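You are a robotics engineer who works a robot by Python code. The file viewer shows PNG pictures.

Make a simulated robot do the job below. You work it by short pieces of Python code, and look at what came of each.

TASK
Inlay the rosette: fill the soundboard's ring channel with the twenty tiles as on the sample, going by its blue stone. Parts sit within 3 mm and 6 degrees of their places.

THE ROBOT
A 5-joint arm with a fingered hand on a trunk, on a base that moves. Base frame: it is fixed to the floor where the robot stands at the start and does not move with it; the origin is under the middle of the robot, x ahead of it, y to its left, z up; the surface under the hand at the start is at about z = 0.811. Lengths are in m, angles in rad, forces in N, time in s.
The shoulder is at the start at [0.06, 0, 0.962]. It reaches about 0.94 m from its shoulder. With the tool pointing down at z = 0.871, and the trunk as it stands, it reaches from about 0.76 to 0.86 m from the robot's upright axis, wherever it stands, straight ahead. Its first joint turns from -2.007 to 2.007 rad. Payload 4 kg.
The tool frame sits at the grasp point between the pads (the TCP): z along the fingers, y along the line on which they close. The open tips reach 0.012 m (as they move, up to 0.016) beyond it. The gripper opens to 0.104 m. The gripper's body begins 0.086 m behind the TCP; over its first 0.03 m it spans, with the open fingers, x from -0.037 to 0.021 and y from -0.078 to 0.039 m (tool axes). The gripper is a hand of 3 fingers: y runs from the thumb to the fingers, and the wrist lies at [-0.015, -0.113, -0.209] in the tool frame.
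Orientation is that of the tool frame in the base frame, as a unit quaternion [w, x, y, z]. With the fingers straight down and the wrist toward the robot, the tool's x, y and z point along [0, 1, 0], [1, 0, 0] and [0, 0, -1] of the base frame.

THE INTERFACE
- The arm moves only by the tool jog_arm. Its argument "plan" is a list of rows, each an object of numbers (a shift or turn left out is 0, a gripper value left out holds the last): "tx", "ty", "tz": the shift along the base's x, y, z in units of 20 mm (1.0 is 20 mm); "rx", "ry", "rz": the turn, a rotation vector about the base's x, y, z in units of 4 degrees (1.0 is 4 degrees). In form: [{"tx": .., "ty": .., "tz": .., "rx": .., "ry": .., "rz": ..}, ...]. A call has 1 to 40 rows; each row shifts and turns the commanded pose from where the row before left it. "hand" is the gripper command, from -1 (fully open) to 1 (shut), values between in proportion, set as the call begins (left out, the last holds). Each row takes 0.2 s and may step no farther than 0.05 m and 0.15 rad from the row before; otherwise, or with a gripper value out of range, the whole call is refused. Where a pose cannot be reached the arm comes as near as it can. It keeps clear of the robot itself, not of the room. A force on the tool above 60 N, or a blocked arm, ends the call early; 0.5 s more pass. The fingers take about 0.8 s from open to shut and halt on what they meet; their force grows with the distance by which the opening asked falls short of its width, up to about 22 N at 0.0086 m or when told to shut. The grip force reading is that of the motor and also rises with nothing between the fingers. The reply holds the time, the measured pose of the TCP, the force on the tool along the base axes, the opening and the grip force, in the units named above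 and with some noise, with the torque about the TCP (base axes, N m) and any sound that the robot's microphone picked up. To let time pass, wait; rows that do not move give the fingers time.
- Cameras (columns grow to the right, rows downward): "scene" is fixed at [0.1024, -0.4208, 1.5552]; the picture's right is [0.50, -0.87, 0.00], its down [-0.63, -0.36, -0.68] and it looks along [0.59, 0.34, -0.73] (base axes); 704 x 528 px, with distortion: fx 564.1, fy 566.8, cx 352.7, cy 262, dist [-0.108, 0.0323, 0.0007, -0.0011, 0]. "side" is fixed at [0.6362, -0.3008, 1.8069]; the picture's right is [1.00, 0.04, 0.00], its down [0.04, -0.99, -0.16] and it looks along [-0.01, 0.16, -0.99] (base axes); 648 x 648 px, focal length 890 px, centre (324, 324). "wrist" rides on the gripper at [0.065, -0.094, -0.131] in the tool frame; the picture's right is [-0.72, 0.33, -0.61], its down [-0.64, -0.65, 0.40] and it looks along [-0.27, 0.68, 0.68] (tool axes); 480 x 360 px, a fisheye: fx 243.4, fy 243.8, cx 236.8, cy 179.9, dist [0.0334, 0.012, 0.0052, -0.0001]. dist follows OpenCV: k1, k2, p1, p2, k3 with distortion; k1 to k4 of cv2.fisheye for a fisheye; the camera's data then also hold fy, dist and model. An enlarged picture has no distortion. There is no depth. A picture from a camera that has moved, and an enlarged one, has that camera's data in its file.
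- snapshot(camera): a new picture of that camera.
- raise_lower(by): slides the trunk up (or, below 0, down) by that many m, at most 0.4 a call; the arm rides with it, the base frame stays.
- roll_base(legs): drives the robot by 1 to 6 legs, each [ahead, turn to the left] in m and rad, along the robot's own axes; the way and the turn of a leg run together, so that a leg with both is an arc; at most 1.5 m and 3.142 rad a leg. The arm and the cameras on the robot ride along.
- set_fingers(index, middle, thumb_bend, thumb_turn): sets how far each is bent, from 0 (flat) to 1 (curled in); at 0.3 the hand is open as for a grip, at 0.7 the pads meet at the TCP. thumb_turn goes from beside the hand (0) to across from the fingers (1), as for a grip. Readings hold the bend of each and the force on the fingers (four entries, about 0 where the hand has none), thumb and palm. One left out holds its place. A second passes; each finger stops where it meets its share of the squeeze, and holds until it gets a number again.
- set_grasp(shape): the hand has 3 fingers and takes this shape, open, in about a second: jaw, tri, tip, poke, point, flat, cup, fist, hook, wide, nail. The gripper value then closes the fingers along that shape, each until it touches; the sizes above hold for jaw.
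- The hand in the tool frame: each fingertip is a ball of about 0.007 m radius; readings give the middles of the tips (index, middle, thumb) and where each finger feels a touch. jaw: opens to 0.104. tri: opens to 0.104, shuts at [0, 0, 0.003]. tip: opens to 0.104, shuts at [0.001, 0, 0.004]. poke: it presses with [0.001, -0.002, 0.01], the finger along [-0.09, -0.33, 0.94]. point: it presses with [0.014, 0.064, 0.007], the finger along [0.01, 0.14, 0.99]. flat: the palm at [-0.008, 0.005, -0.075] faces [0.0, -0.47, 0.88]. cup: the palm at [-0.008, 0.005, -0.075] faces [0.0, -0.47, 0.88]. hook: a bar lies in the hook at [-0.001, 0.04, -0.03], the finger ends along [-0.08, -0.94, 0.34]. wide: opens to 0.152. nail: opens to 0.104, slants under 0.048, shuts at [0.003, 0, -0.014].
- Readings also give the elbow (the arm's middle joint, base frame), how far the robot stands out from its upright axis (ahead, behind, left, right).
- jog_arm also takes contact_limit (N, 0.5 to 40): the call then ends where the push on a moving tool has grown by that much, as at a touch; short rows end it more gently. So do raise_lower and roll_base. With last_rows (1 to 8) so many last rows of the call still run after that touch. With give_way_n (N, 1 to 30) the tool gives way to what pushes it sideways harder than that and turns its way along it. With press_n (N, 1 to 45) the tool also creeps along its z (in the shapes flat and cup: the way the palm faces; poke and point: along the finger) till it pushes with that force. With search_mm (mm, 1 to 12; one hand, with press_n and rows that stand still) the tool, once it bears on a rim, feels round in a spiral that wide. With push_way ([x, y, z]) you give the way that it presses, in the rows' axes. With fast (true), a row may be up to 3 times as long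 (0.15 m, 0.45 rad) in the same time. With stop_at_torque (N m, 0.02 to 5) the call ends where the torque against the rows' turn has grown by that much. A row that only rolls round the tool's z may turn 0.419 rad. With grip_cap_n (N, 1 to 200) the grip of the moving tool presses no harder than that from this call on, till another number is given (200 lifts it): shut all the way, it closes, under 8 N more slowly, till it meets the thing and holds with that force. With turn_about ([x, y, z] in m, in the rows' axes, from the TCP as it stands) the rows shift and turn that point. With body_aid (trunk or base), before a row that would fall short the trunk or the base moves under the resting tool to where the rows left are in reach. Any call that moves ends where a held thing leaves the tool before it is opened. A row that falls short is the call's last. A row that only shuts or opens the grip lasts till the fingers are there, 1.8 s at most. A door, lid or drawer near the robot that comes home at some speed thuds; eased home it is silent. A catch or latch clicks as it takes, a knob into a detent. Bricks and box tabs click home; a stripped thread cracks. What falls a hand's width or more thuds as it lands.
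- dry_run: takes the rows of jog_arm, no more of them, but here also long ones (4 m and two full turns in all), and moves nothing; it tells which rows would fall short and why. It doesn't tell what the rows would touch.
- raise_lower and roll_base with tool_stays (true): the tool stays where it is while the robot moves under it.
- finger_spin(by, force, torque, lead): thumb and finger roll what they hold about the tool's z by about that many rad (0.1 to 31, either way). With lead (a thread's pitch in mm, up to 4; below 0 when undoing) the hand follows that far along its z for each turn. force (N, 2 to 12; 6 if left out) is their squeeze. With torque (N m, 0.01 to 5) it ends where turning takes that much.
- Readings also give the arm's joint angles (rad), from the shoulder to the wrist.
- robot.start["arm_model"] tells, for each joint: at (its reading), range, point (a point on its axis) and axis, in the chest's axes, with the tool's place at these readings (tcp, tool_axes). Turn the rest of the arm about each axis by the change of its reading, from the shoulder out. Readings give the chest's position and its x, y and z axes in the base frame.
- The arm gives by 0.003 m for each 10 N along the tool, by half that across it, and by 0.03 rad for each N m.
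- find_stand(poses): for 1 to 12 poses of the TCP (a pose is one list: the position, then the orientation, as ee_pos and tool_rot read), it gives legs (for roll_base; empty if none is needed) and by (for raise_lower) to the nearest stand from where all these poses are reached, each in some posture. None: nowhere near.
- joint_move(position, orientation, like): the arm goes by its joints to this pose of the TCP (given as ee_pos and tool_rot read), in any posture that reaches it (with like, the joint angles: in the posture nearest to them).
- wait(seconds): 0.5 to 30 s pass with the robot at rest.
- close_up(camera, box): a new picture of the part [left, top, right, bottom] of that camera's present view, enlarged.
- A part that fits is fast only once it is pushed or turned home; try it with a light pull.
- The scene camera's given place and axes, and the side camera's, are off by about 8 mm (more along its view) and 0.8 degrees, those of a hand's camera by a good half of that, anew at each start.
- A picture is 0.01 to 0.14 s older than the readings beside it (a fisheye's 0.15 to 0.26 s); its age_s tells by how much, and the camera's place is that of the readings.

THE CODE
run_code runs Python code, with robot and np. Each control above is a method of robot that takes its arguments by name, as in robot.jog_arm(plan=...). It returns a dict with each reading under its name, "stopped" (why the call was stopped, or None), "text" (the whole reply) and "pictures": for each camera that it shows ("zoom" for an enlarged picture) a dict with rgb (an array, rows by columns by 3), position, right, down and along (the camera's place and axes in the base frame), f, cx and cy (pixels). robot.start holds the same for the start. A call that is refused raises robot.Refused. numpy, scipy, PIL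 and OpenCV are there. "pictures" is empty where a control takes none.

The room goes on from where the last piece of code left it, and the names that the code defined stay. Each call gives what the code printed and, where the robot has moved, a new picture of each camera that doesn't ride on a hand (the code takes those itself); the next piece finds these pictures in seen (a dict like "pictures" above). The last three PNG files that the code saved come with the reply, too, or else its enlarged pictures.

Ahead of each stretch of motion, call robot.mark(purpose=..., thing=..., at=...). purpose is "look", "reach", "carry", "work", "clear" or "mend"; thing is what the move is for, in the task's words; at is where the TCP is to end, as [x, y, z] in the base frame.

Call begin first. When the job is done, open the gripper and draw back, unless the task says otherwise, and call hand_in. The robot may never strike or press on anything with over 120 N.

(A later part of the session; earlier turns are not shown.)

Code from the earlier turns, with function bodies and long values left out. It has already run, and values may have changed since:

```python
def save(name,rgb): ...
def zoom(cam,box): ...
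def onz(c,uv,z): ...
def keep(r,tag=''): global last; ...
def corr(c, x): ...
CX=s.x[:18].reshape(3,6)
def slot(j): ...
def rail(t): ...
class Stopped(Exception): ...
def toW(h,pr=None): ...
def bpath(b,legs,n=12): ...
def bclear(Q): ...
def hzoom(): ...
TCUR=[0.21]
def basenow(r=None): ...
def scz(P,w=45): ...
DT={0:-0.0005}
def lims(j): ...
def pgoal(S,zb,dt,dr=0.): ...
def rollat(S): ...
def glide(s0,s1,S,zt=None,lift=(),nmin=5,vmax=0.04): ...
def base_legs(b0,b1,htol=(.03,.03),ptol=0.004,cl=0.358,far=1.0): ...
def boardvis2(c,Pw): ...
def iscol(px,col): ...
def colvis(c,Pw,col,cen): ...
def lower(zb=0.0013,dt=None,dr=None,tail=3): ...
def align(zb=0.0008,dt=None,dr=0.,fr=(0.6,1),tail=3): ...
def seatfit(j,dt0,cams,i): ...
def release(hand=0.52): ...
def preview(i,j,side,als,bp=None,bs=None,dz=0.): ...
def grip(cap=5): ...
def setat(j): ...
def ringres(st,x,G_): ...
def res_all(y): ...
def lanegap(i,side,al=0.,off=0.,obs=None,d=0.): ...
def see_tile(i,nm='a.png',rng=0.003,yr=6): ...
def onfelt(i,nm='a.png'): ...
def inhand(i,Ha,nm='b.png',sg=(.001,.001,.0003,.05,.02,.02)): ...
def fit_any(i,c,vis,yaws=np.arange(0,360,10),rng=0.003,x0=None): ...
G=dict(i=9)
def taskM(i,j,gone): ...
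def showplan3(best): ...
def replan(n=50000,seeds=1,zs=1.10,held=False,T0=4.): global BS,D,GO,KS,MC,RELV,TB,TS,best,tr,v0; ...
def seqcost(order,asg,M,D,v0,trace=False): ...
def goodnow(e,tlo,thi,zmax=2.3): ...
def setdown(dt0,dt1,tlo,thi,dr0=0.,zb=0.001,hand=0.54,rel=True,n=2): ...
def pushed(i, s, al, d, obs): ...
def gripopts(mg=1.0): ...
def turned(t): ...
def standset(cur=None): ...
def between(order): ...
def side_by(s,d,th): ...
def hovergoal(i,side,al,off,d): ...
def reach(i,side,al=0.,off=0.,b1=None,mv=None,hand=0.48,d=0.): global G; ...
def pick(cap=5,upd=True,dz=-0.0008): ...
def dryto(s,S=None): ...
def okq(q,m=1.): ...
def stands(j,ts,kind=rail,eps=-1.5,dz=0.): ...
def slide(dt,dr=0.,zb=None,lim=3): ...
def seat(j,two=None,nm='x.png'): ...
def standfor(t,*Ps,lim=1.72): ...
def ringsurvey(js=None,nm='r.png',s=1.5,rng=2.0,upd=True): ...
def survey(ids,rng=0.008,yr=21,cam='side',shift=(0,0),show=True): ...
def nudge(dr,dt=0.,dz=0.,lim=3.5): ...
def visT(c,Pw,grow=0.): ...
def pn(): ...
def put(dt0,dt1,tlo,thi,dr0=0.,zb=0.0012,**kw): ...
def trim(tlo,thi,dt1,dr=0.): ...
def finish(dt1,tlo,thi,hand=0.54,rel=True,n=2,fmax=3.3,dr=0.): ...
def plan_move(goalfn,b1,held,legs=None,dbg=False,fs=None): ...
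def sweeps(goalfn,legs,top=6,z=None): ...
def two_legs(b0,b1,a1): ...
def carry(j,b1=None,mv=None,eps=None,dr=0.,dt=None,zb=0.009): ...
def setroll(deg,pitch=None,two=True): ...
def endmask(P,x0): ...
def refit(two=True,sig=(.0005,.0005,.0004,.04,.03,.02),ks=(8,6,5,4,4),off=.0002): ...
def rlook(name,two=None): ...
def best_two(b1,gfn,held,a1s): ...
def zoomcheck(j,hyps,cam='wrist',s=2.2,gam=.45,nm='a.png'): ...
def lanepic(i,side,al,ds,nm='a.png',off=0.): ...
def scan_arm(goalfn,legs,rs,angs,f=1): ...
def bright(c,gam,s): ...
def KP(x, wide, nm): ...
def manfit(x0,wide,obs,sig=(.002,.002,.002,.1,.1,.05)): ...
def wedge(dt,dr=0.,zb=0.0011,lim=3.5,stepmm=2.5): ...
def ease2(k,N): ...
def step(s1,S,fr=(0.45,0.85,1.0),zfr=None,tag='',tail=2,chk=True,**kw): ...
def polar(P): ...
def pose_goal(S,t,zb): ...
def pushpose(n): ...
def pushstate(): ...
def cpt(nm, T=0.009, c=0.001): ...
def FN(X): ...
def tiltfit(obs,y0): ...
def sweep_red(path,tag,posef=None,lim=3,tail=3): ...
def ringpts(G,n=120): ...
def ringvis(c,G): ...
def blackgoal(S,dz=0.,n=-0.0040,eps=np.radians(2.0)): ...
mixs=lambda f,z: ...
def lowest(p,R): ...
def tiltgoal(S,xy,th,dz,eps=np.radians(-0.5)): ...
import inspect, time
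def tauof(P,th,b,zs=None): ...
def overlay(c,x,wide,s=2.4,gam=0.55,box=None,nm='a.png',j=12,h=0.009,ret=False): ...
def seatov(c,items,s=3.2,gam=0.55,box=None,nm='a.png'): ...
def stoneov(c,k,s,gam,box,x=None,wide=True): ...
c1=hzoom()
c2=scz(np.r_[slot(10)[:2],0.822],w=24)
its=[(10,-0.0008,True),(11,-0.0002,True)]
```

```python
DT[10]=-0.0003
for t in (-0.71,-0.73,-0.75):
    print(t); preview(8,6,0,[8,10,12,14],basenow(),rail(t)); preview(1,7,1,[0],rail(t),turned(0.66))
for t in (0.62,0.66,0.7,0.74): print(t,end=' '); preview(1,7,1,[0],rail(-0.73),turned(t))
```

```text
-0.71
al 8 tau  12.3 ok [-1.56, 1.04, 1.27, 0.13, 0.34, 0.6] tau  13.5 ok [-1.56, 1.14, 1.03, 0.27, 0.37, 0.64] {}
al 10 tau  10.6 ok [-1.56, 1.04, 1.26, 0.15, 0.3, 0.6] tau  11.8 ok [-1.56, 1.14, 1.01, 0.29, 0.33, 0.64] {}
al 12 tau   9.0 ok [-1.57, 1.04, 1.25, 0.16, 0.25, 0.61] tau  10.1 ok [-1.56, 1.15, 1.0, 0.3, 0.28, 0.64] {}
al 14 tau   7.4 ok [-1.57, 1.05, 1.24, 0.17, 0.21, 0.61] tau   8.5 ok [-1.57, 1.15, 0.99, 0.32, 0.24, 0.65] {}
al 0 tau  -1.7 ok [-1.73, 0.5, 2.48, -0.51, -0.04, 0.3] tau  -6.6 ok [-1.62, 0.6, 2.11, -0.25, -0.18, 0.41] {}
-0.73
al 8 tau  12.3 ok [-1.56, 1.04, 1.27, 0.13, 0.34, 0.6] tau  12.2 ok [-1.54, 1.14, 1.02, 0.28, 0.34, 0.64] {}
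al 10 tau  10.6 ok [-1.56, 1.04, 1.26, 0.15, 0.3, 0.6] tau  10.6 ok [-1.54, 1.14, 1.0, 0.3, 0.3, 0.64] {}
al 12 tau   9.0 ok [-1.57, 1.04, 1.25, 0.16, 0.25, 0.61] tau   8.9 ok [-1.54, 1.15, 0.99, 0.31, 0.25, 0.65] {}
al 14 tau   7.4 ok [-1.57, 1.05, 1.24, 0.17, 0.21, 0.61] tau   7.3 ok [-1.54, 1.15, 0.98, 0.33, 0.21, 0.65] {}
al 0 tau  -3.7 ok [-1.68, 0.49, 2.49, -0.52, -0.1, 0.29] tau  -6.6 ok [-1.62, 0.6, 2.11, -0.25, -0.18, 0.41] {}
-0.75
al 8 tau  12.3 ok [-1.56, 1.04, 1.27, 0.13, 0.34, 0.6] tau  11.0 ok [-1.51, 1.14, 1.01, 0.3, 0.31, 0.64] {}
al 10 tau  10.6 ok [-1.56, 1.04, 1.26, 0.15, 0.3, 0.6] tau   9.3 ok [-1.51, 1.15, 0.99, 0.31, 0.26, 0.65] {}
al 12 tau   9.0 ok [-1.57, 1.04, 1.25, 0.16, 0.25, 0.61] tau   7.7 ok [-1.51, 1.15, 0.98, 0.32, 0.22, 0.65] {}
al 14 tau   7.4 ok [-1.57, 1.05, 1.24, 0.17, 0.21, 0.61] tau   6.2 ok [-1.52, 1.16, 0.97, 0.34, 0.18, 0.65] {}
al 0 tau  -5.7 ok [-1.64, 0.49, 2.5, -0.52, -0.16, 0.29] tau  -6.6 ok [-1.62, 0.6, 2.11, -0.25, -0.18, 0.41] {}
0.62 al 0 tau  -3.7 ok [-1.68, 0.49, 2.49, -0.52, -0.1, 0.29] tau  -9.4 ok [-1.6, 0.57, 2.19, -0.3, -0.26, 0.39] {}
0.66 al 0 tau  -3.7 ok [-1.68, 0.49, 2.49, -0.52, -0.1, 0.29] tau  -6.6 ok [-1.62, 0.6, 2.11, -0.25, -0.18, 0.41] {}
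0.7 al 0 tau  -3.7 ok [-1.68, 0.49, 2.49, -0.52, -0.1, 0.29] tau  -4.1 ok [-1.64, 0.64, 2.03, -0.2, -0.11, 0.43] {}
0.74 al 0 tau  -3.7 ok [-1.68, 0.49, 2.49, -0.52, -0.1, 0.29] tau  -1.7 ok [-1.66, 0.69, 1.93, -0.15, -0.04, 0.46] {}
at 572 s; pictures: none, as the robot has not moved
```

```python
try:
    reach(8,0,al=12,hand=0.46)
except Stopped as e: print('STOP',e)
```

```text
travel rows 11 gap 0.033 floor 0.016
travel t 574.6 rows 13 F [0.0, 0.5, -0.1] ff [0.1, 0.0, 0.1] w 0.0289  
   hover8 fit (116, 0.25) dx [ 1.3 -0.8 -1.4  0.3 -3.  -0. ] reading-located [ 1.7 -2.3 -2.3]
   tile 8 moved [ 0.03 -0.17] 0.5 [41, 37] [41]
   pin err along 0.00 across 1.82 z 19.62 [0.   0.07]
   tau 9.0 lanes {} ik [-1.56  1.04  1.25  0.16  0.25  0.61  0.  ]
at 575 s; pictures: scene, side, a.png
```

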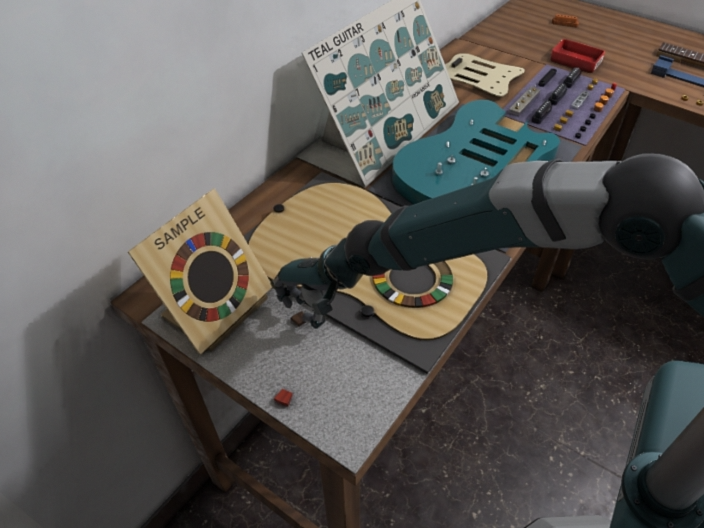

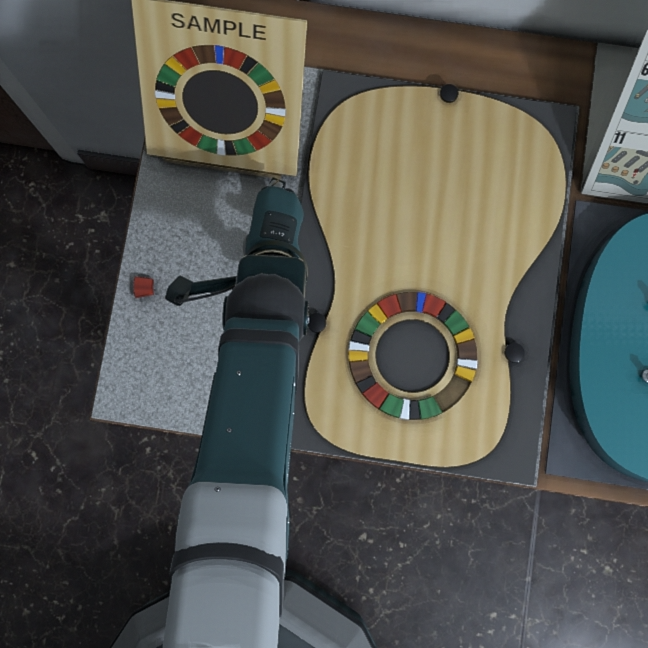

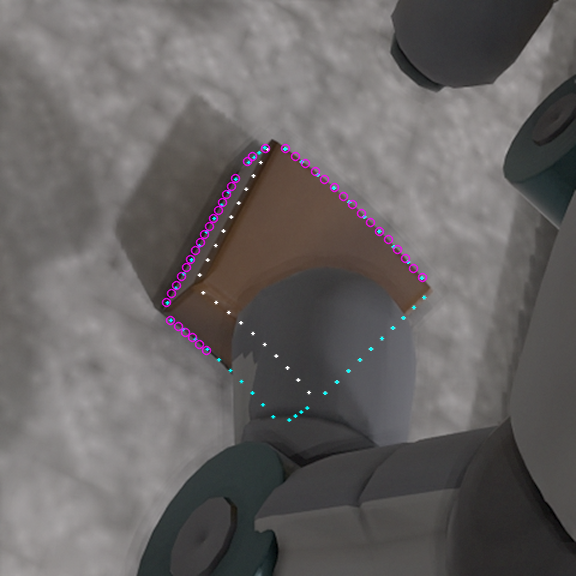

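```python
ringsurvey(upd=False,nm='r.png')
try:
    setat(6); pick()
except Stopped as e: print('STOP',e)
print(last['grip_width'],last['finger forces'])
```

```text
tan 0:+0.1 1:-0.3 2:-0.5 3:+0.1 4:-0.5 5:-0.9 8:-0.0 9:-0.1 10:+0.7 11:-0.5 12:+0.3 13:+0.2 14:+0.0 15:+0.4 16:-1.3 17:-0.9 18:-1.4 19:-0.9
   step [  1.82  -0.55 -19.82] [ 0.57 -0.14]
down t 576.0 rows 4 F [-0.6, 0.7, 0.6] ff [0.0, 0.1, 1.1] w 0.029  
press t 576.8 rows 3 F [0.3, -1.0, 5.7] ff [0.0, 0.0, 5.0] w 0.0291  
   mot 0.0 I [2.2, 22.1, -13.8] T [1.6, -22.4, -15.9] touch [None, None, [-1.4, -24.6, -7.1]]
   down8 fit (86, 0.5) dx [-1.3  1.   0.3 -0.2 -2.1  0.5] reading-located [ 1.3 -1.8 -1.9]
   pin err along 1.14 across -0.84 z -0.98 [-0.38  0.04]
shut t 578.5 rows 3 F [1.4, -1.9, 3.7] ff [5.2, 0.0, 9.2] w 0.0173  
   mot 5.0 I [2.3, 16.0, -14.1] T [2.9, -16.7, -16.4] touch [[2.9, 11.0, -14.2], None, [0.0, -14.3, -11.0]]
   shut8 fit (92, 0.53) dx [-1.   1.2  0.4 -1.  -2.4  1.2] reading-located [ 0.8 -2.1  0.2]
   on felt ([2.96, -1.52, -16.56], [1.2, -9.1, 3.6]) [41, 41, 41, 41] [41]
lift t 579.8 rows 6 F [-0.2, -0.3, -0.4] ff [5.1, 0.1, 5.3] w 0.0171  
   mot 4.9 I [2.3, 16.0, -14.1] T [3.5, -17.3, -15.5] touch [[3.0, 11.7, -13.4], None, [0.6, -11.4, -13.2]]
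   lift8 fit (114, 0.33) dx [ 0.5 -0.2 -1.2 -0.6 -2.  -0.4] reading-located [ 1.2 -1.7 -1.8]
   held ([2.94, -1.61, -16.3], [0.6, -9.4, 4.0]) [42, 42] [42]
0.0171 [5.1, 0.1, 0.0, 0.0, 5.3, 0.0]
at 580 s; pictures: scene, side, r.png, y.png
```

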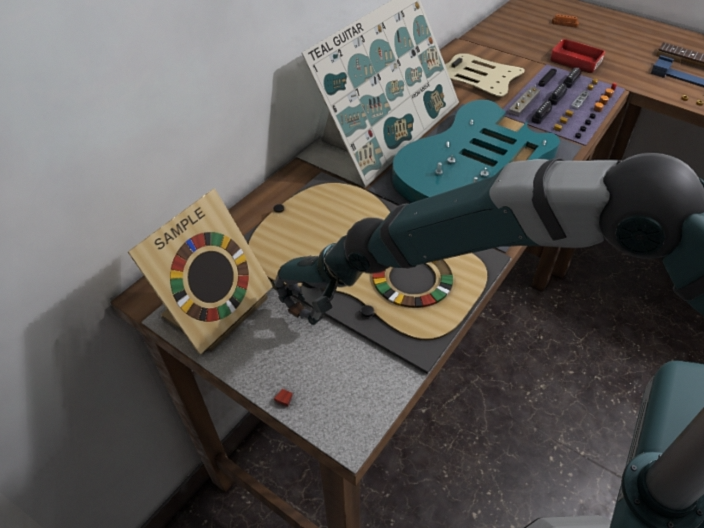

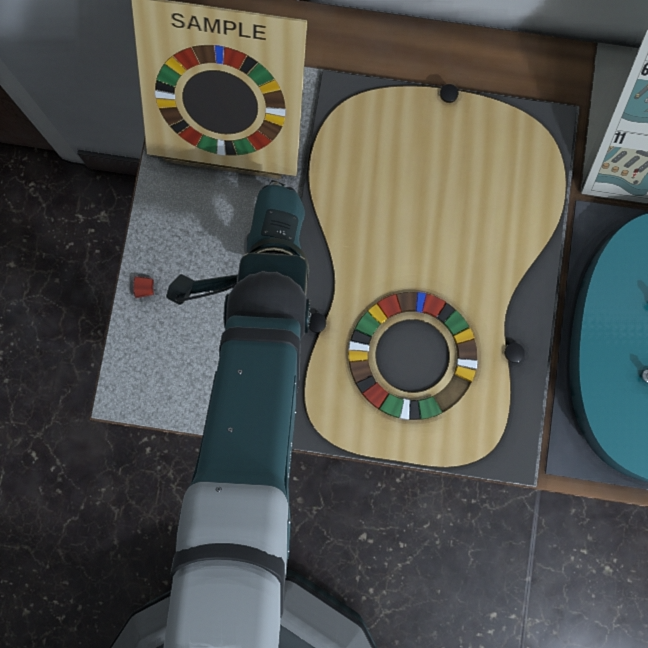

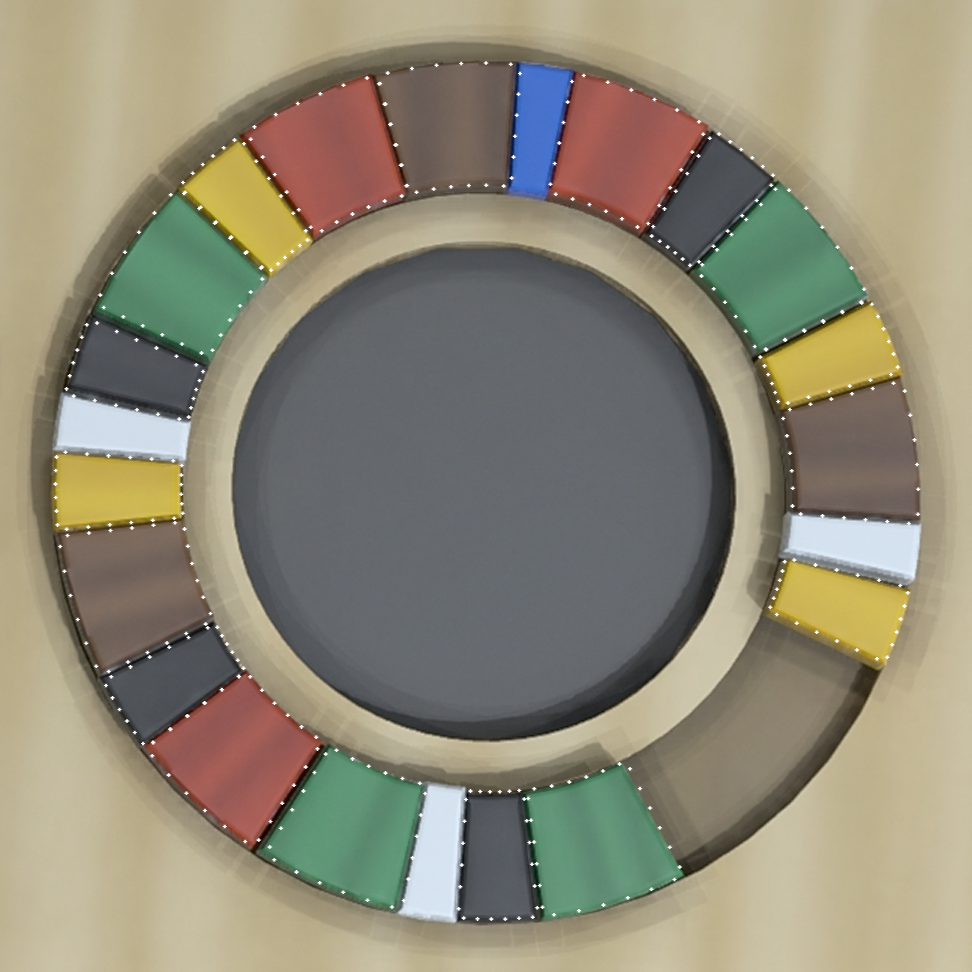

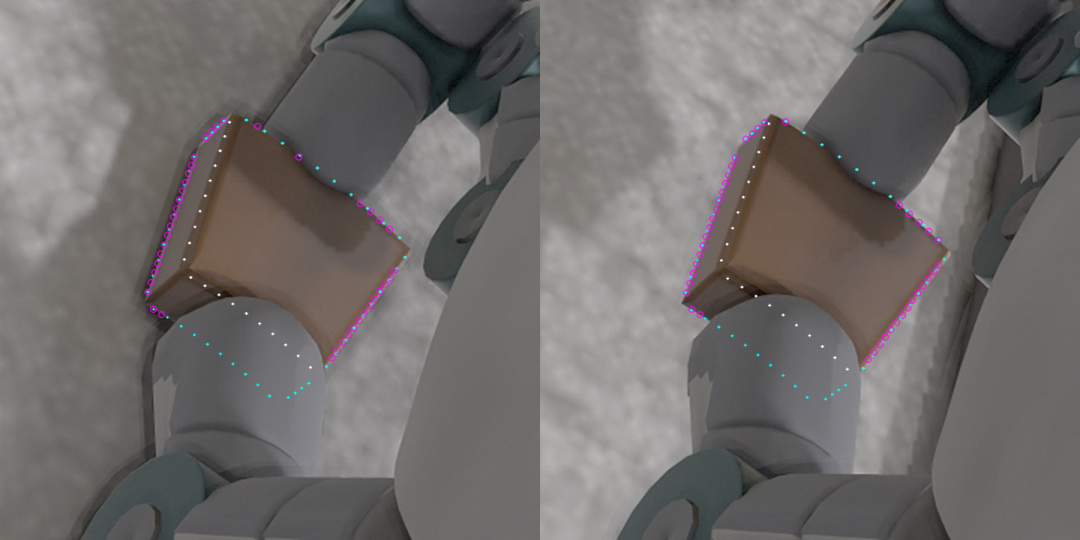

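```python
G['j']=6; G['eps']=np.radians(-1.5); G['two']=True
stands(6,[-0.72,-0.76,-0.8,-0.84,-0.88])
for t in (-0.76,-0.8,-0.84,-0.88): print(t,np.round(rail(t),3),end=' '); preview(1,7,1,[0,-8],rail(t),turned(0.6))
print(lims(6))
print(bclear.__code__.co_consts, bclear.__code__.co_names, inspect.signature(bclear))
```

```text
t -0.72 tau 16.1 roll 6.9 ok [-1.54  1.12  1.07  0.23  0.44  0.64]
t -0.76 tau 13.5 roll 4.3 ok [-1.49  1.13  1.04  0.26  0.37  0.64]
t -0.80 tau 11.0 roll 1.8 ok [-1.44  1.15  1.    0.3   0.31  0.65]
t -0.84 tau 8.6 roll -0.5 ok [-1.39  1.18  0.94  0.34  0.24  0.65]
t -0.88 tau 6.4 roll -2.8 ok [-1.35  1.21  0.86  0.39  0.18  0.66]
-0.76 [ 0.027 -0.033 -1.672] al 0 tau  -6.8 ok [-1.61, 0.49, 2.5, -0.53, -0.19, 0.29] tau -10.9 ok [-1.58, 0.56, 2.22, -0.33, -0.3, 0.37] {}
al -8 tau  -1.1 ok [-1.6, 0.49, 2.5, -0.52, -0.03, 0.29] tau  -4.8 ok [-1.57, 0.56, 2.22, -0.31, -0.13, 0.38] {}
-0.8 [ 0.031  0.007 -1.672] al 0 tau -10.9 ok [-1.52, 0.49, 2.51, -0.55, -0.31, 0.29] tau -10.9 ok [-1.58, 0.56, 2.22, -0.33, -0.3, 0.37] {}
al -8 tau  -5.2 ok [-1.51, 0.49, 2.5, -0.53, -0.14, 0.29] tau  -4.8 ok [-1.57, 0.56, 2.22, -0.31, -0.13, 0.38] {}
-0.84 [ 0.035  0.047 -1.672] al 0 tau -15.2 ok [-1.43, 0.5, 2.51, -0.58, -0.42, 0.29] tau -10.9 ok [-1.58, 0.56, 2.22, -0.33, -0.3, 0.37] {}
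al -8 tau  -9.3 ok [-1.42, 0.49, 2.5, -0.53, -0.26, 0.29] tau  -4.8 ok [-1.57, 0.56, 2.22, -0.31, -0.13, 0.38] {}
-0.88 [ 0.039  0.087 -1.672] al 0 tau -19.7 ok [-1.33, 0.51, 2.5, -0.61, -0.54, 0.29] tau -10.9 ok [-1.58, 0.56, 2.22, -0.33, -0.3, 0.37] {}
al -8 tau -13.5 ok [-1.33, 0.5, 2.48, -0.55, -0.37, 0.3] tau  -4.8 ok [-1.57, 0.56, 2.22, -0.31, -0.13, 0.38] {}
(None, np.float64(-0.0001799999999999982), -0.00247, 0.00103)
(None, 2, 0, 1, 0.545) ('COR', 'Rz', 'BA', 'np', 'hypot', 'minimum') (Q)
at 580 s; pictures: none, as the robot has not moved
```

```python
print(last['stands out'])
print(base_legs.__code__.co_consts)
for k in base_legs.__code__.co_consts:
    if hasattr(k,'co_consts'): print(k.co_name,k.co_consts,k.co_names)
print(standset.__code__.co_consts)
a=robot.snapshot(camera='side')['pictures']['side']
z=zoom('side',[0,0,220,220]); save('a.png',bright(z,0.6,1.4))
z2=zoom('scene',[0,260,360,528]); save('b.png',bright(z2,0.7,1.4))
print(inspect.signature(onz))
ca=corr(a,CX['side']) if isinstance(CX,dict) else a
for px in ((50,145),(80,156),(135,167),(0,140)):
    print(px,np.round(onz(a,np.array(px,float),0.0),3))
```

```text
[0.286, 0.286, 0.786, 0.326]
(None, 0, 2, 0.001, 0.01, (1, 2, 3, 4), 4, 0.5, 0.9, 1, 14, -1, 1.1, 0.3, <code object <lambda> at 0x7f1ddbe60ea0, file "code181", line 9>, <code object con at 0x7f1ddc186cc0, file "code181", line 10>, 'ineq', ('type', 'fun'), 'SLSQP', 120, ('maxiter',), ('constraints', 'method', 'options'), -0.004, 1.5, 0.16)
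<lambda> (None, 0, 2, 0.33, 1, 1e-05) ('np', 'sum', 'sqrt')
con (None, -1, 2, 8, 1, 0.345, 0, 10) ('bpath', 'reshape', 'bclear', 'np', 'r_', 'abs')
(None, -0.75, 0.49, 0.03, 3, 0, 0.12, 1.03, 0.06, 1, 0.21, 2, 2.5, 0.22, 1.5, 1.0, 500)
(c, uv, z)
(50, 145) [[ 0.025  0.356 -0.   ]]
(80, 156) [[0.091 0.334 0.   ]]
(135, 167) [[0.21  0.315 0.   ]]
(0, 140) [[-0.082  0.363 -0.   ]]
at 580 s; pictures: a.png, b.png
```

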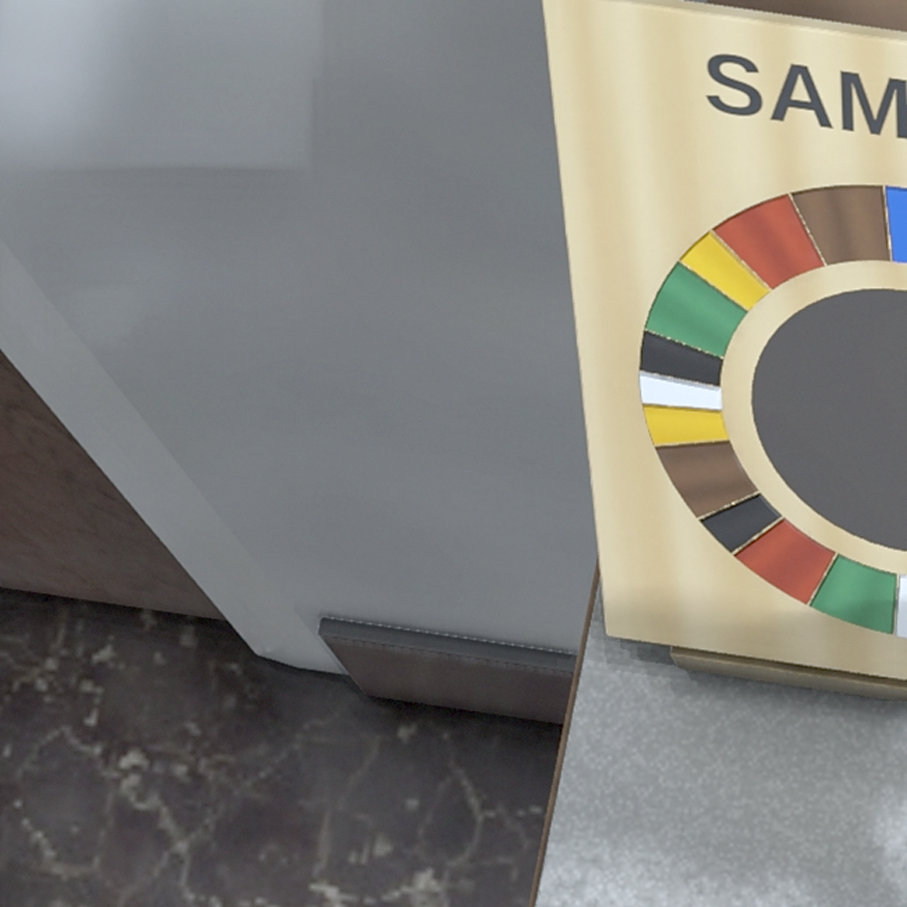

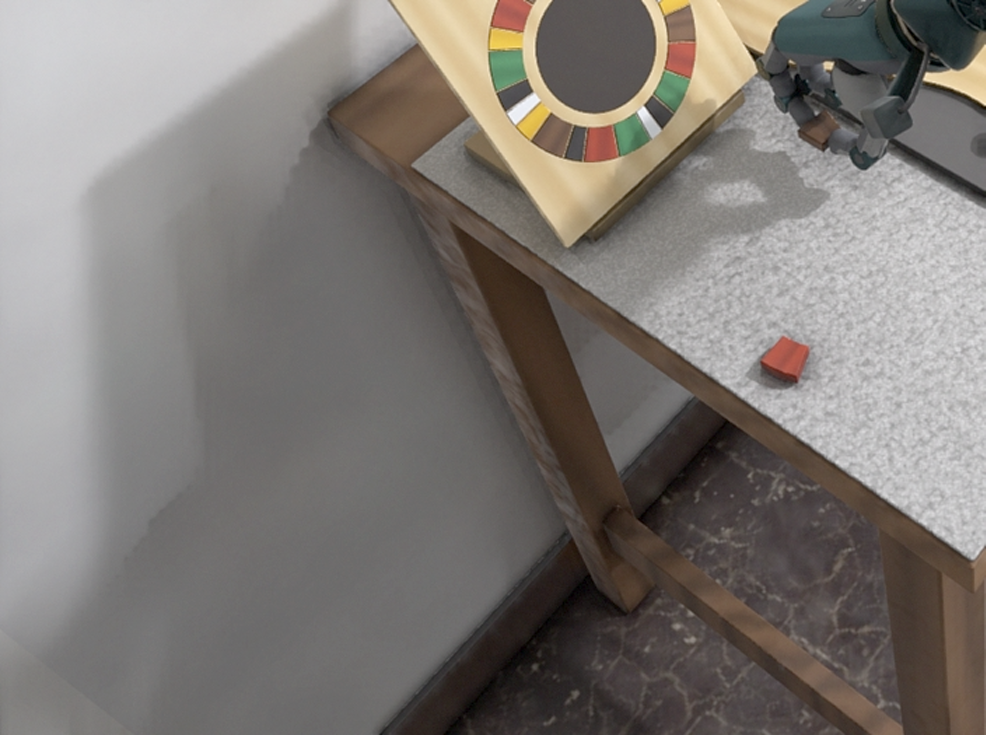

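```python
b1=rail(-0.76); print(b1,bclear(b1[None,:2]) if True else '')
gfn=lambda S:pgoal(S,0.009,-0.0028,0.0)
lg=base_legs(basenow(),b1,far=0.56); print(np.round(lg,3))
Q=bpath(basenow(),lg,12) if bpath.__code__.co_argcount>2 else bpath(basenow(),lg)
print(np.round(Q[::3],3)); print(np.round(bclear(Q),3).min())
try:
    mv=plan_move(gfn,None,True,legs=lg,dbg=True)
except Stopped as e: print('STOP',e)
r=scan_arm(gfn,lg,[0.56,0.6,0.64,0.68,0.72],[75,80,85,90,95])
```

```text
[ 0.0271 -0.0326 -1.6721] (array([0.365]), array([0.3583]))
[[-0.753 -1.509]
 [-0.262 -0.183]]
[[ 0.513 -0.767 -0.001]
 [ 0.329 -0.732 -0.379]
 [ 0.171 -0.631 -0.756]
 [ 0.061 -0.48  -1.133]
 [ 0.015 -0.298 -1.51 ]
 [ 0.013 -0.233 -1.556]
 [ 0.013 -0.167 -1.601]
 [ 0.017 -0.102 -1.647]
 [ 0.023 -0.037 -1.693]]
0.358
0.57 [ 0.47 -0.08  0.86] -0.32 0.078 0.075 0.041 0.054
legs [[-0.753, -1.509], [-0.262, -0.183]] end [ 0.023 -0.037 -1.693] arm before 0.10 after 0.15 gap 0.078 over bench 0.075 from [ 0.46 -0.08] to [ 0.72 -0.07] roll [-0.25 -0.32 -0.43] rows 5 6 ik [-1.52  1.12  1.04  0.25  0.43  0.64  0.  ]
r 0.56 75: g0.160 b-0.133  80: g0.195 b-0.084  85: g0.162 b-0.035  90: g0.123 b0.014  95: g0.085 b0.059 
r 0.6 75: g0.134 b-0.137  80: g0.161 b-0.085  85: g0.154 b-0.032  90: g0.123 b0.020  95: g0.082 b0.072 
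r 0.64 75: g0.105 b-0.141  80: g0.130 b-0.085  85: g0.120 b-0.029  90: g0.122 b0.027  95: g0.080 b0.071 
r 0.68 75: g0.074 b-0.145  80: g0.100 b-0.086  85: g0.086 b-0.026  90: g0.089 b0.033  95: g0.087 b0.064 
r 0.72 75: g0.043 b-0.149  80: g0.067 b-0.086  85: g0.053 b-0.023  90: g0.055 b0.039  95: g0.053 b0.056
at 580 s; pictures: none, as the robot has not moved
```

```python
try:
    carry(6,b1,mv,eps=-1.5,dt=-0.0028,dr=0.0); TCUR[0]=-0.76
except Stopped as e: print('STOP',e)
print(basenow(),last['finger forces'])
```

```text
swing rows 5 gap 0.041 floor 0.019
swing t 581.3 rows 5 F [-0.2, 0.2, 0.0] ff [5.2, 0.0, 5.2] w 0.0171  
drive 6.0 s [ 0.008  -0.0372 -1.6716] off [-15.2  -0.6   1.2] ff [4.8, 4.8] 
   travel rows 6 gap 0.055 floor 0.009
travel t 589.0 rows 8 F [-0.3, -0.4, -0.3] ff [4.7, 0.0, 4.7] w 0.0162  
   mot 4.6 I [2.8, 15.3, -14.1] T [2.6, -16.0, -15.1] touch [[3.2, 11.5, -13.4], None, [1.7, -11.7, -14.1]]
   hover6 fit (150, 0.39) dx [-1.8  0.8  1.2  1.1 -0.2 -0.8] reading-located [-1.7  0.8 -2. ]
   held ([3.09, -1.92, -16.23], [0.9, -10.1, 3.9]) {'inl': 42, 'n': [43, 0], 'off': [[0.0, 0.0]], 'bias': [0.2, 0.0], 'sd': [0.17, 0.15, 0.27, 0.26, 0.57, 0.78]}
    {'rad': -0.3, 'tan': -0.84, 'yaw': -1.6, 'roll': 6.2, 'pitch': 0.5, 'z': [11.3, 11.1, 9.3, 8.7]}
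   spots [  -1.68    0.63 9000.  ] ik [-1.5   1.2   0.9   0.33  0.39  0.66  0.  ]
[ 0.008  -0.0372 -1.6715] [4.7, 0.0, 0.0, 0.1, 4.7, 0.0]
at 589 s; pictures: scene, side, x.png
```

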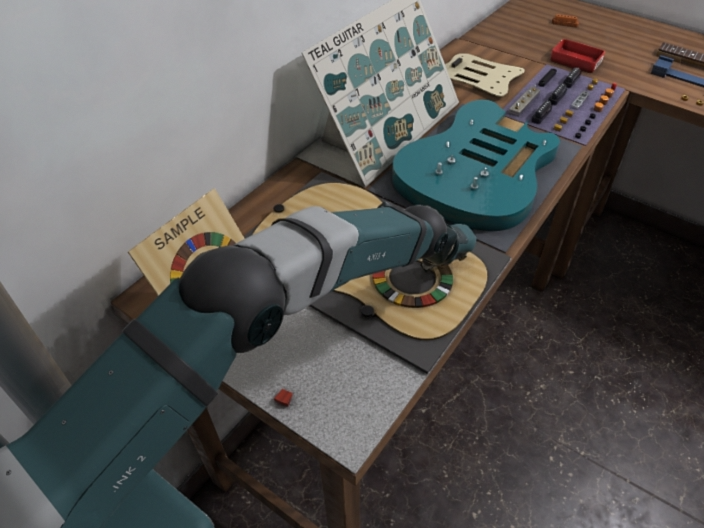

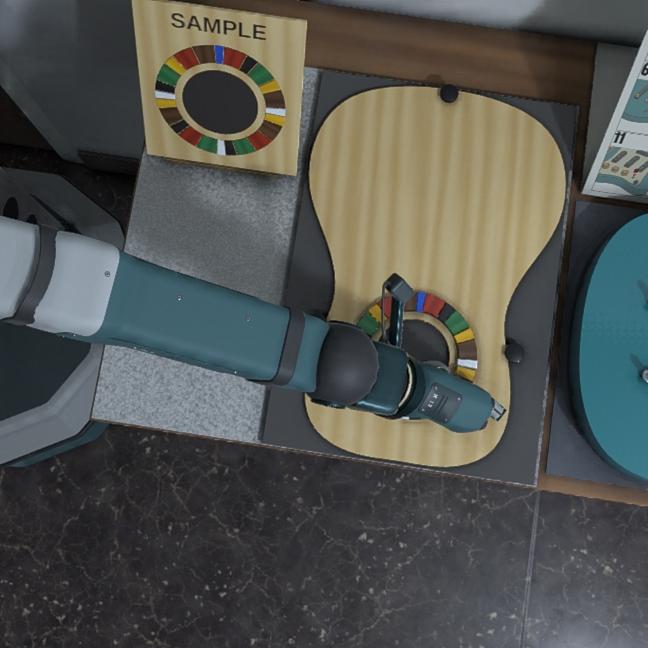

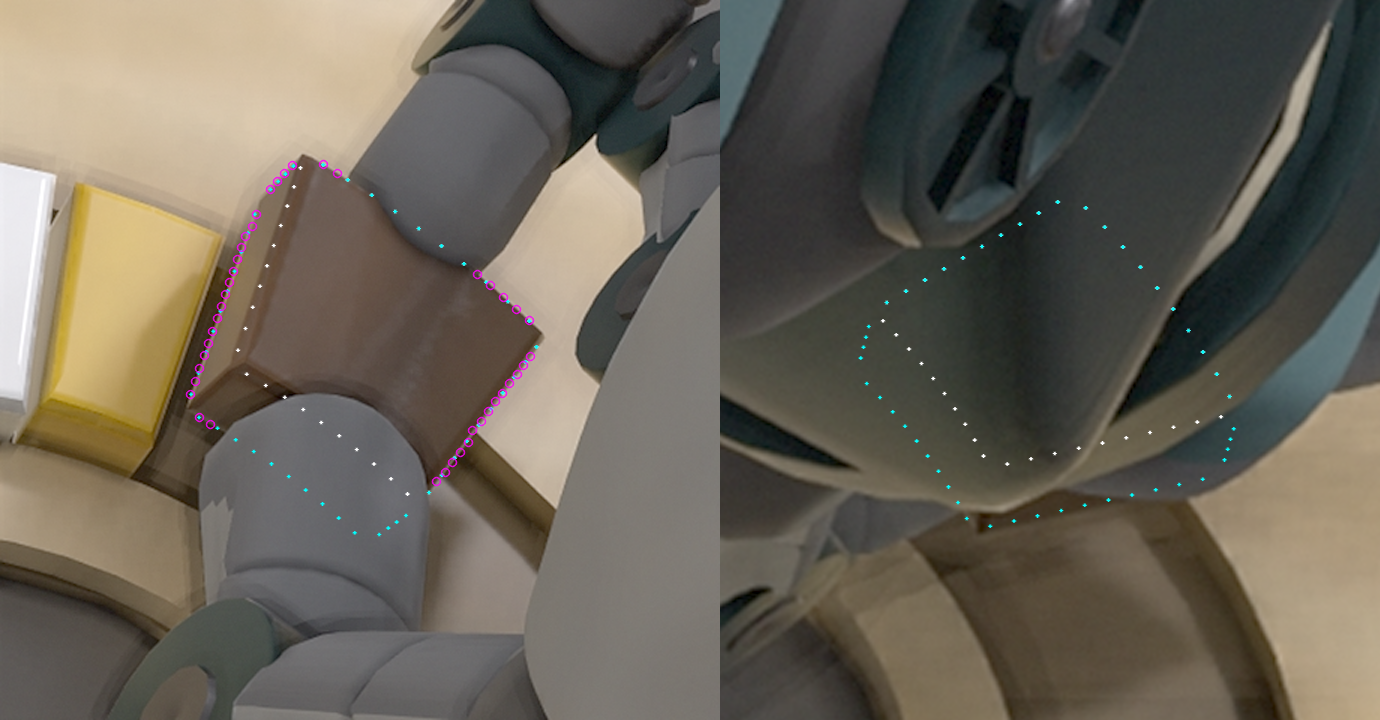

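```python
G['two']=False
try:
    lower(zb=0.0012,dt=-0.002,dr=0.0)
except Stopped as e: print('STOP',e)
print(last['finger forces'],last.get('mean force'))
c=hzoom(); overlay(c,toW(G['H']),True,s=3,box=(70,70,400,400),j=6)
```

```text
step [-0.35 -1.08 -7.7 ] [0.83 0.04]
lower t 590.4 rows 6 F [0.1, -0.8, 0.0] ff [4.8, 0.0, 4.7] w 0.0162  
   mot 5.3 I [2.8, 15.3, -14.1] T [2.6, -16.0, -15.1] touch [[3.0, 11.4, -13.0], None, [2.2, -10.9, -14.2]]
   low6 fit (144, 0.32) dx [-0.8  0.8  2.   1.5 -0.3 -1.1] reading-located [-0.6  1.6 -0.9]
   held ([3.06, -1.9, -16.22], [1.4, -9.9, 3.7]) {'inl': 39, 'n': [43], 'off': [], 'bias': [0.3], 'sd': [0.17, 0.15, 0.27, 0.27, 0.59, 0.78]}
    {'rad': -0.23, 'tan': -2.67, 'yaw': 0.9, 'roll': 6.0, 'pitch': 0.4, 'z': [3.4, 3.2, 1.4, 0.9]}
[4.8, 0.0, 0.0, 0.1, 4.7, 0.0] [0.09, 0.08, 0.24]
at 590 s; pictures: scene, side, x.png, a.png
```

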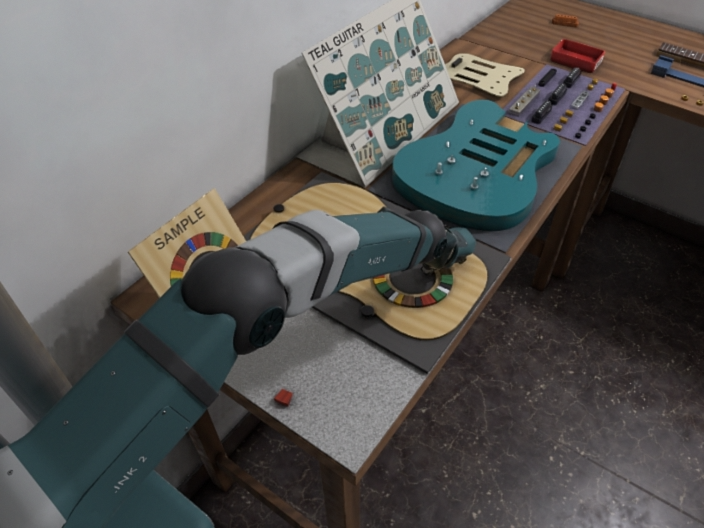

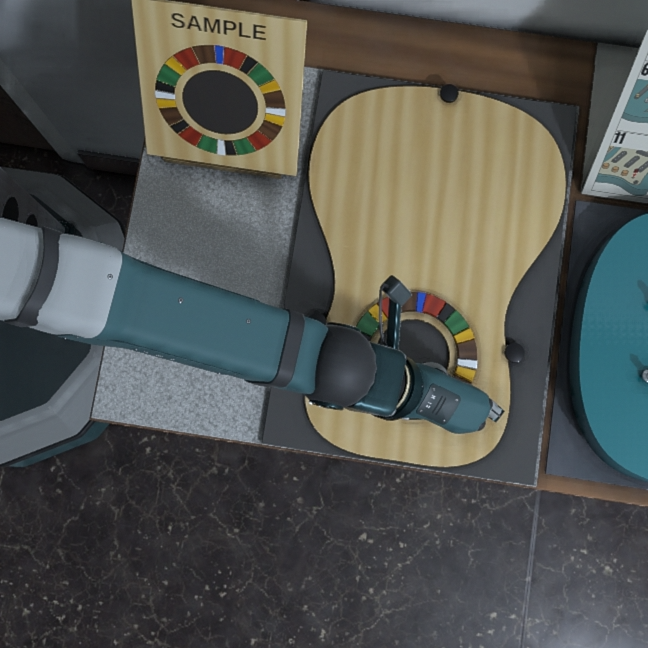

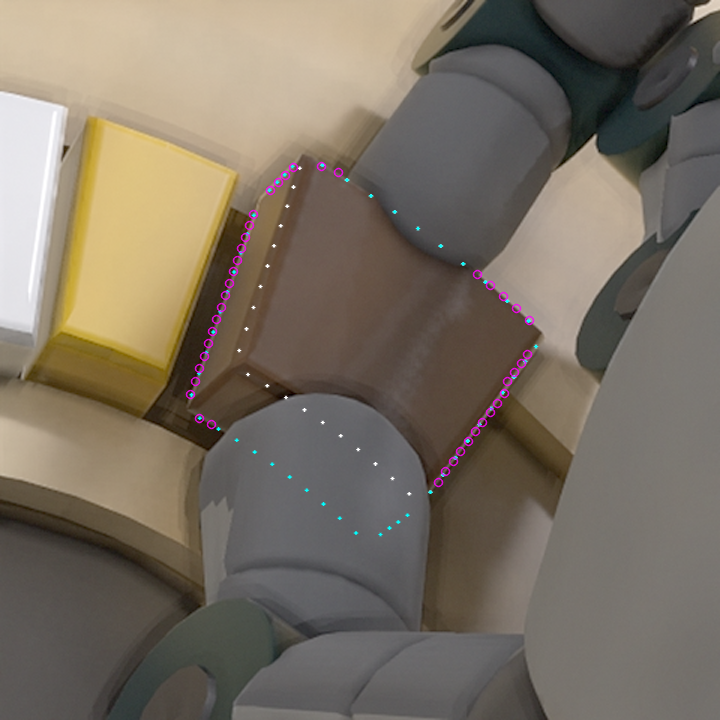

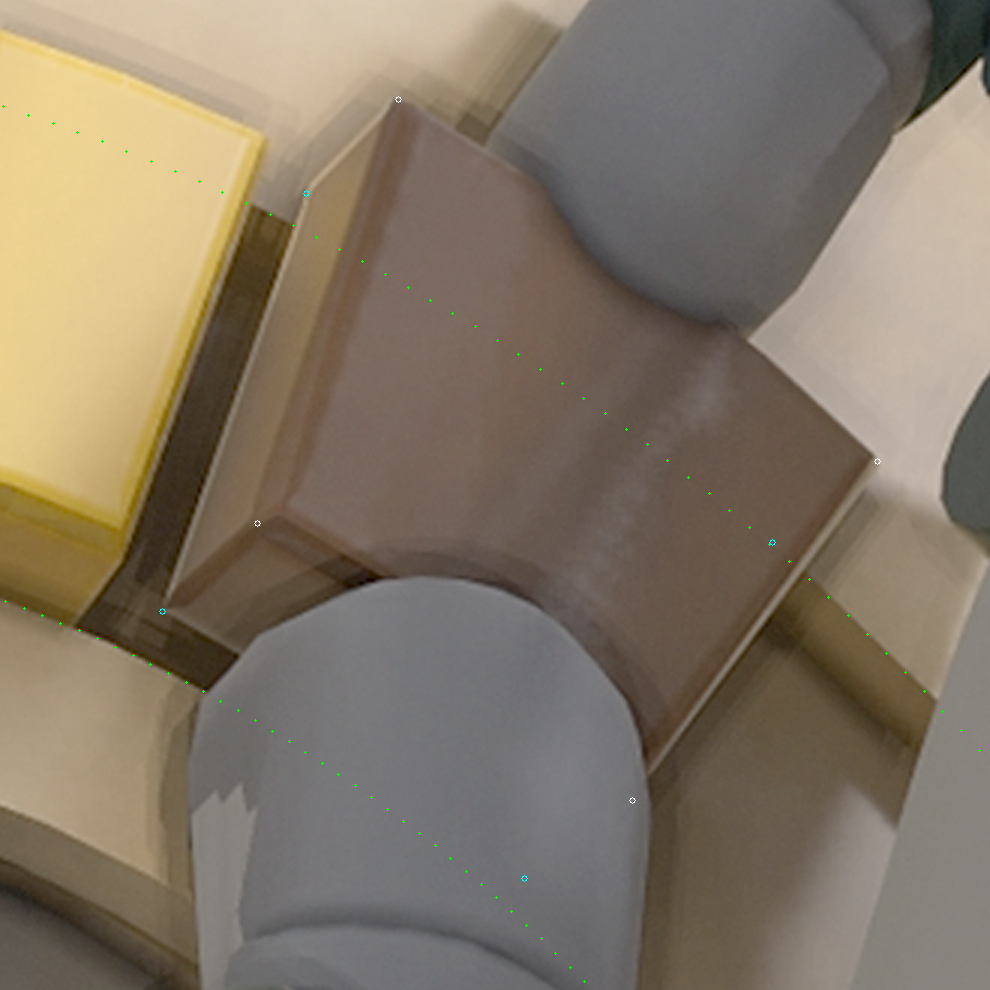

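```python
try:
    release(0.54)
except Stopped as e: print('STOP',e)
c1=hzoom()
seatov(c1,[(6,-0.0026,True),(5,-0.0009,False)],s=2.8,gam=0.7,box=(40,70,400,430),nm='a.png')
```

```text
open t 591.6 rows 3 F [-0.5, -1.5, 0.5] ff [0.0, 0.0, 0.0] w 0.0238  
   mot 0.0 I [2.3, 18.9, -13.5] T [1.9, -19.6, -14.3] touch -
   open6 fit (146, 0.31) dx [-0.5  0.9  2.1  1.5 -0.4 -1.2] reading-located [-0.6  1.5 -1. ]
   seated? {'rad': 0.03, 'tan': -2.85, 'yaw': 1.4, 'roll': 1.7, 'pitch': -4.5, 'z': [-1.7, -3.4, -3.9, -2.4]} {'inl': 35, 'n': [35], 'off': [], 'bias': [0.2], 'sd': [0.61, 0.58, 1.24, 0.69, 1.24, 3.78]}
at 592 s; pictures: scene, side, x.png, a.png
```

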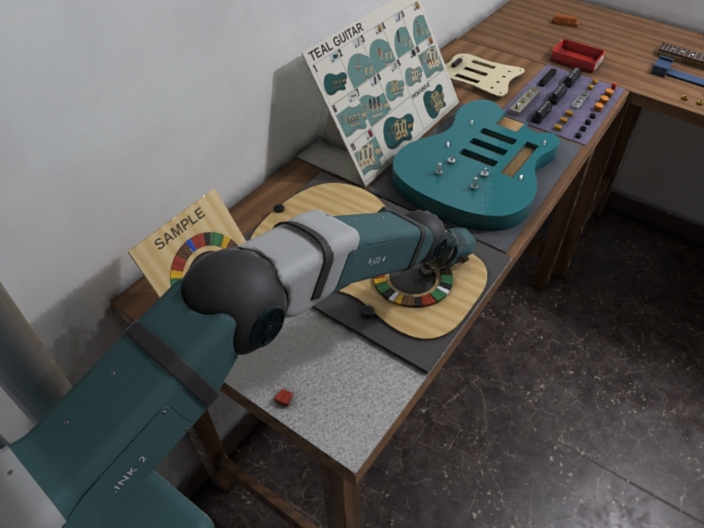

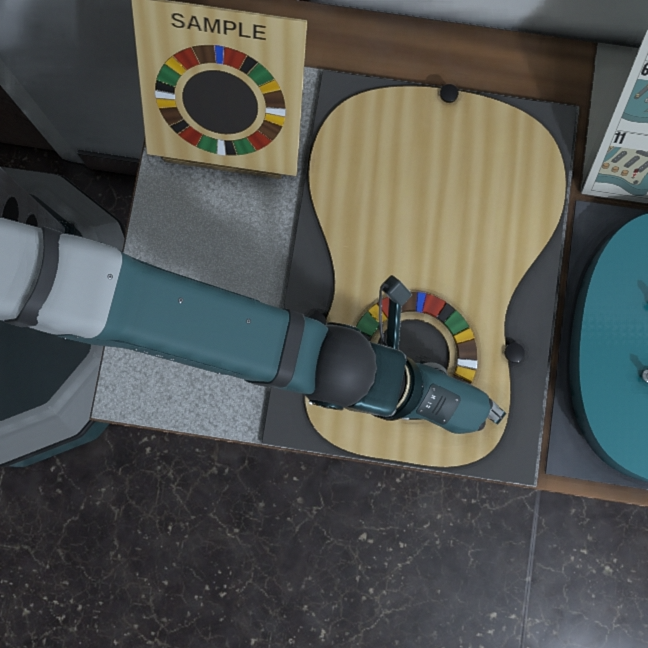

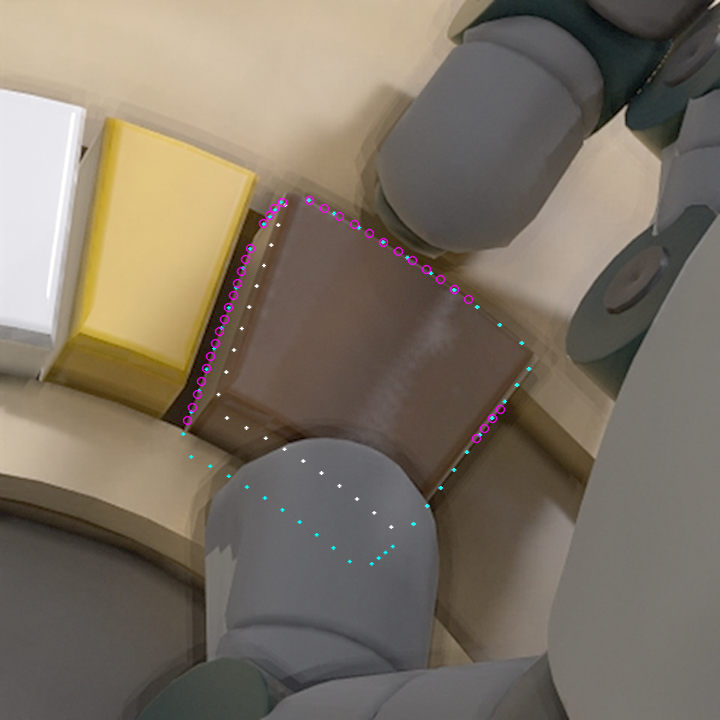

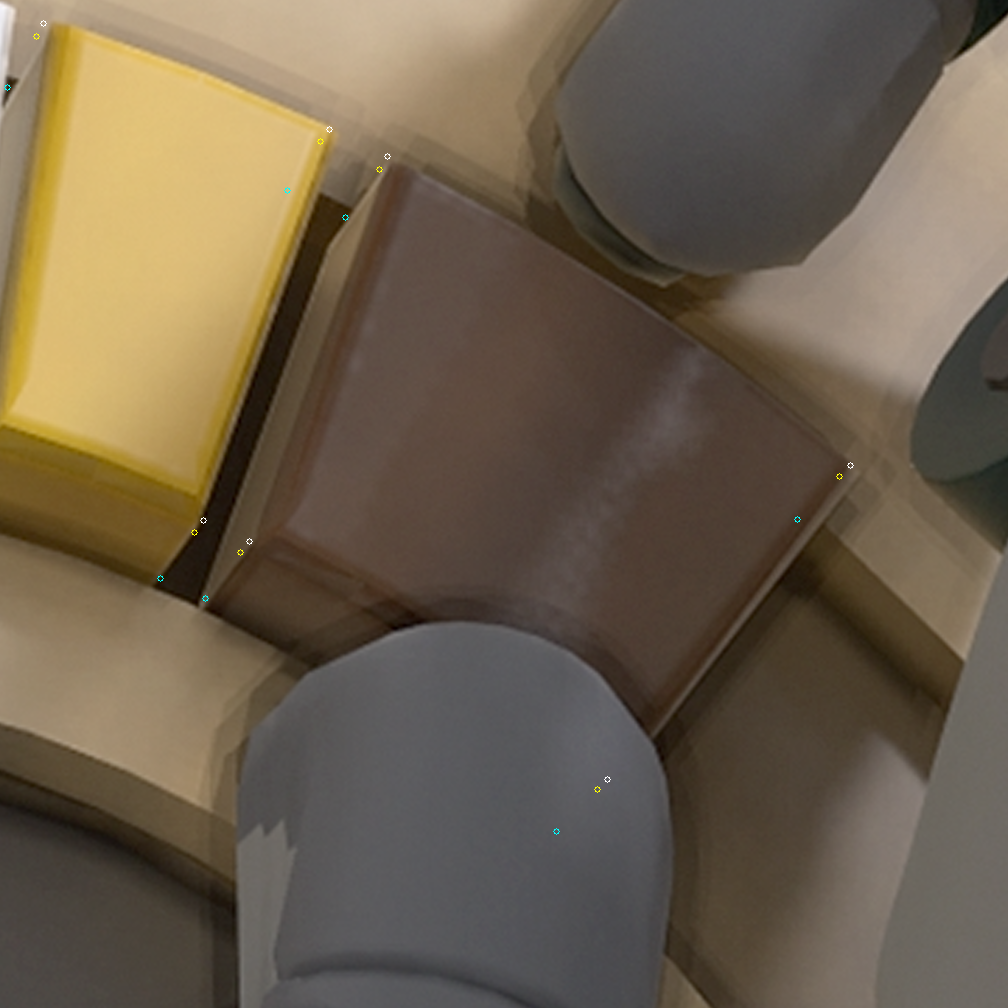

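```python
DT[6]=-0.0028
for t in (0.62,0.66,0.7): print(t); preview(1,7,1,[0,-3],basenow(),turned(t))
survey([1])
```

```text
0.62
al 0 tau  -6.3 ok [-1.63, 0.51, 2.44, -0.49, -0.17, 0.31] tau  -9.4 ok [-1.6, 0.57, 2.19, -0.3, -0.26, 0.39] {}
al -3 tau  -4.1 ok [-1.62, 0.51, 2.44, -0.48, -0.11, 0.31] tau  -7.1 ok [-1.59, 0.57, 2.19, -0.29, -0.19, 0.39] {}
0.66
al 0 tau  -6.3 ok [-1.63, 0.51, 2.44, -0.49, -0.17, 0.31] tau  -6.6 ok [-1.62, 0.6, 2.11, -0.25, -0.18, 0.41] {}
al -3 tau  -4.1 ok [-1.62, 0.51, 2.44, -0.48, -0.11, 0.31] tau  -4.3 ok [-1.62, 0.6, 2.11, -0.25, -0.12, 0.41] {}
0.7
al 0 tau  -6.3 ok [-1.63, 0.51, 2.44, -0.49, -0.17, 0.31] tau  -4.1 ok [-1.64, 0.64, 2.03, -0.2, -0.11, 0.43] {}
al -3 tau  -4.1 ok [-1.62, 0.51, 2.44, -0.48, -0.11, 0.31] tau  -1.8 ok [-1.64, 0.64, 2.03, -0.2, -0.05, 0.43] {}
tile 1 moved [0. 0.] 0.0 0 [0]
at 592 s; pictures: a.png
```

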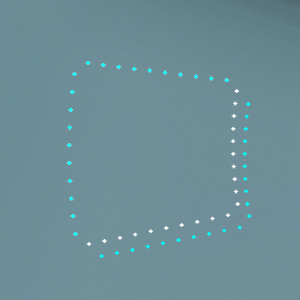

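```python
try:
    reach(1,1,al=0,hand=0.48)
except Stopped as e: print('STOP',e)
```

```text
travel rows 15 gap 0.054 floor 0.016
travel t 595.1 rows 17 F [0.7, -0.9, 0.1] ff [0.1, 0.0, 0.0] w 0.0263  
   hover1 fit (100, 0.17) dx [ 1.5  0.7 -0.9  0.8 -0.5 -0.9] reading-located [-1.1 -0.6 -1.5]
   tile 1 moved [-0.36  0.6 ] -0.6 [38, 37] [38]
   pin err along -1.02 across -0.24 z 18.50 [-0.14  0.03]
   tau -6.3 lanes {} ik [-1.62  0.51  2.44 -0.49 -0.17  0.31  0.  ]
at 595 s; pictures: scene, side, a.png
```

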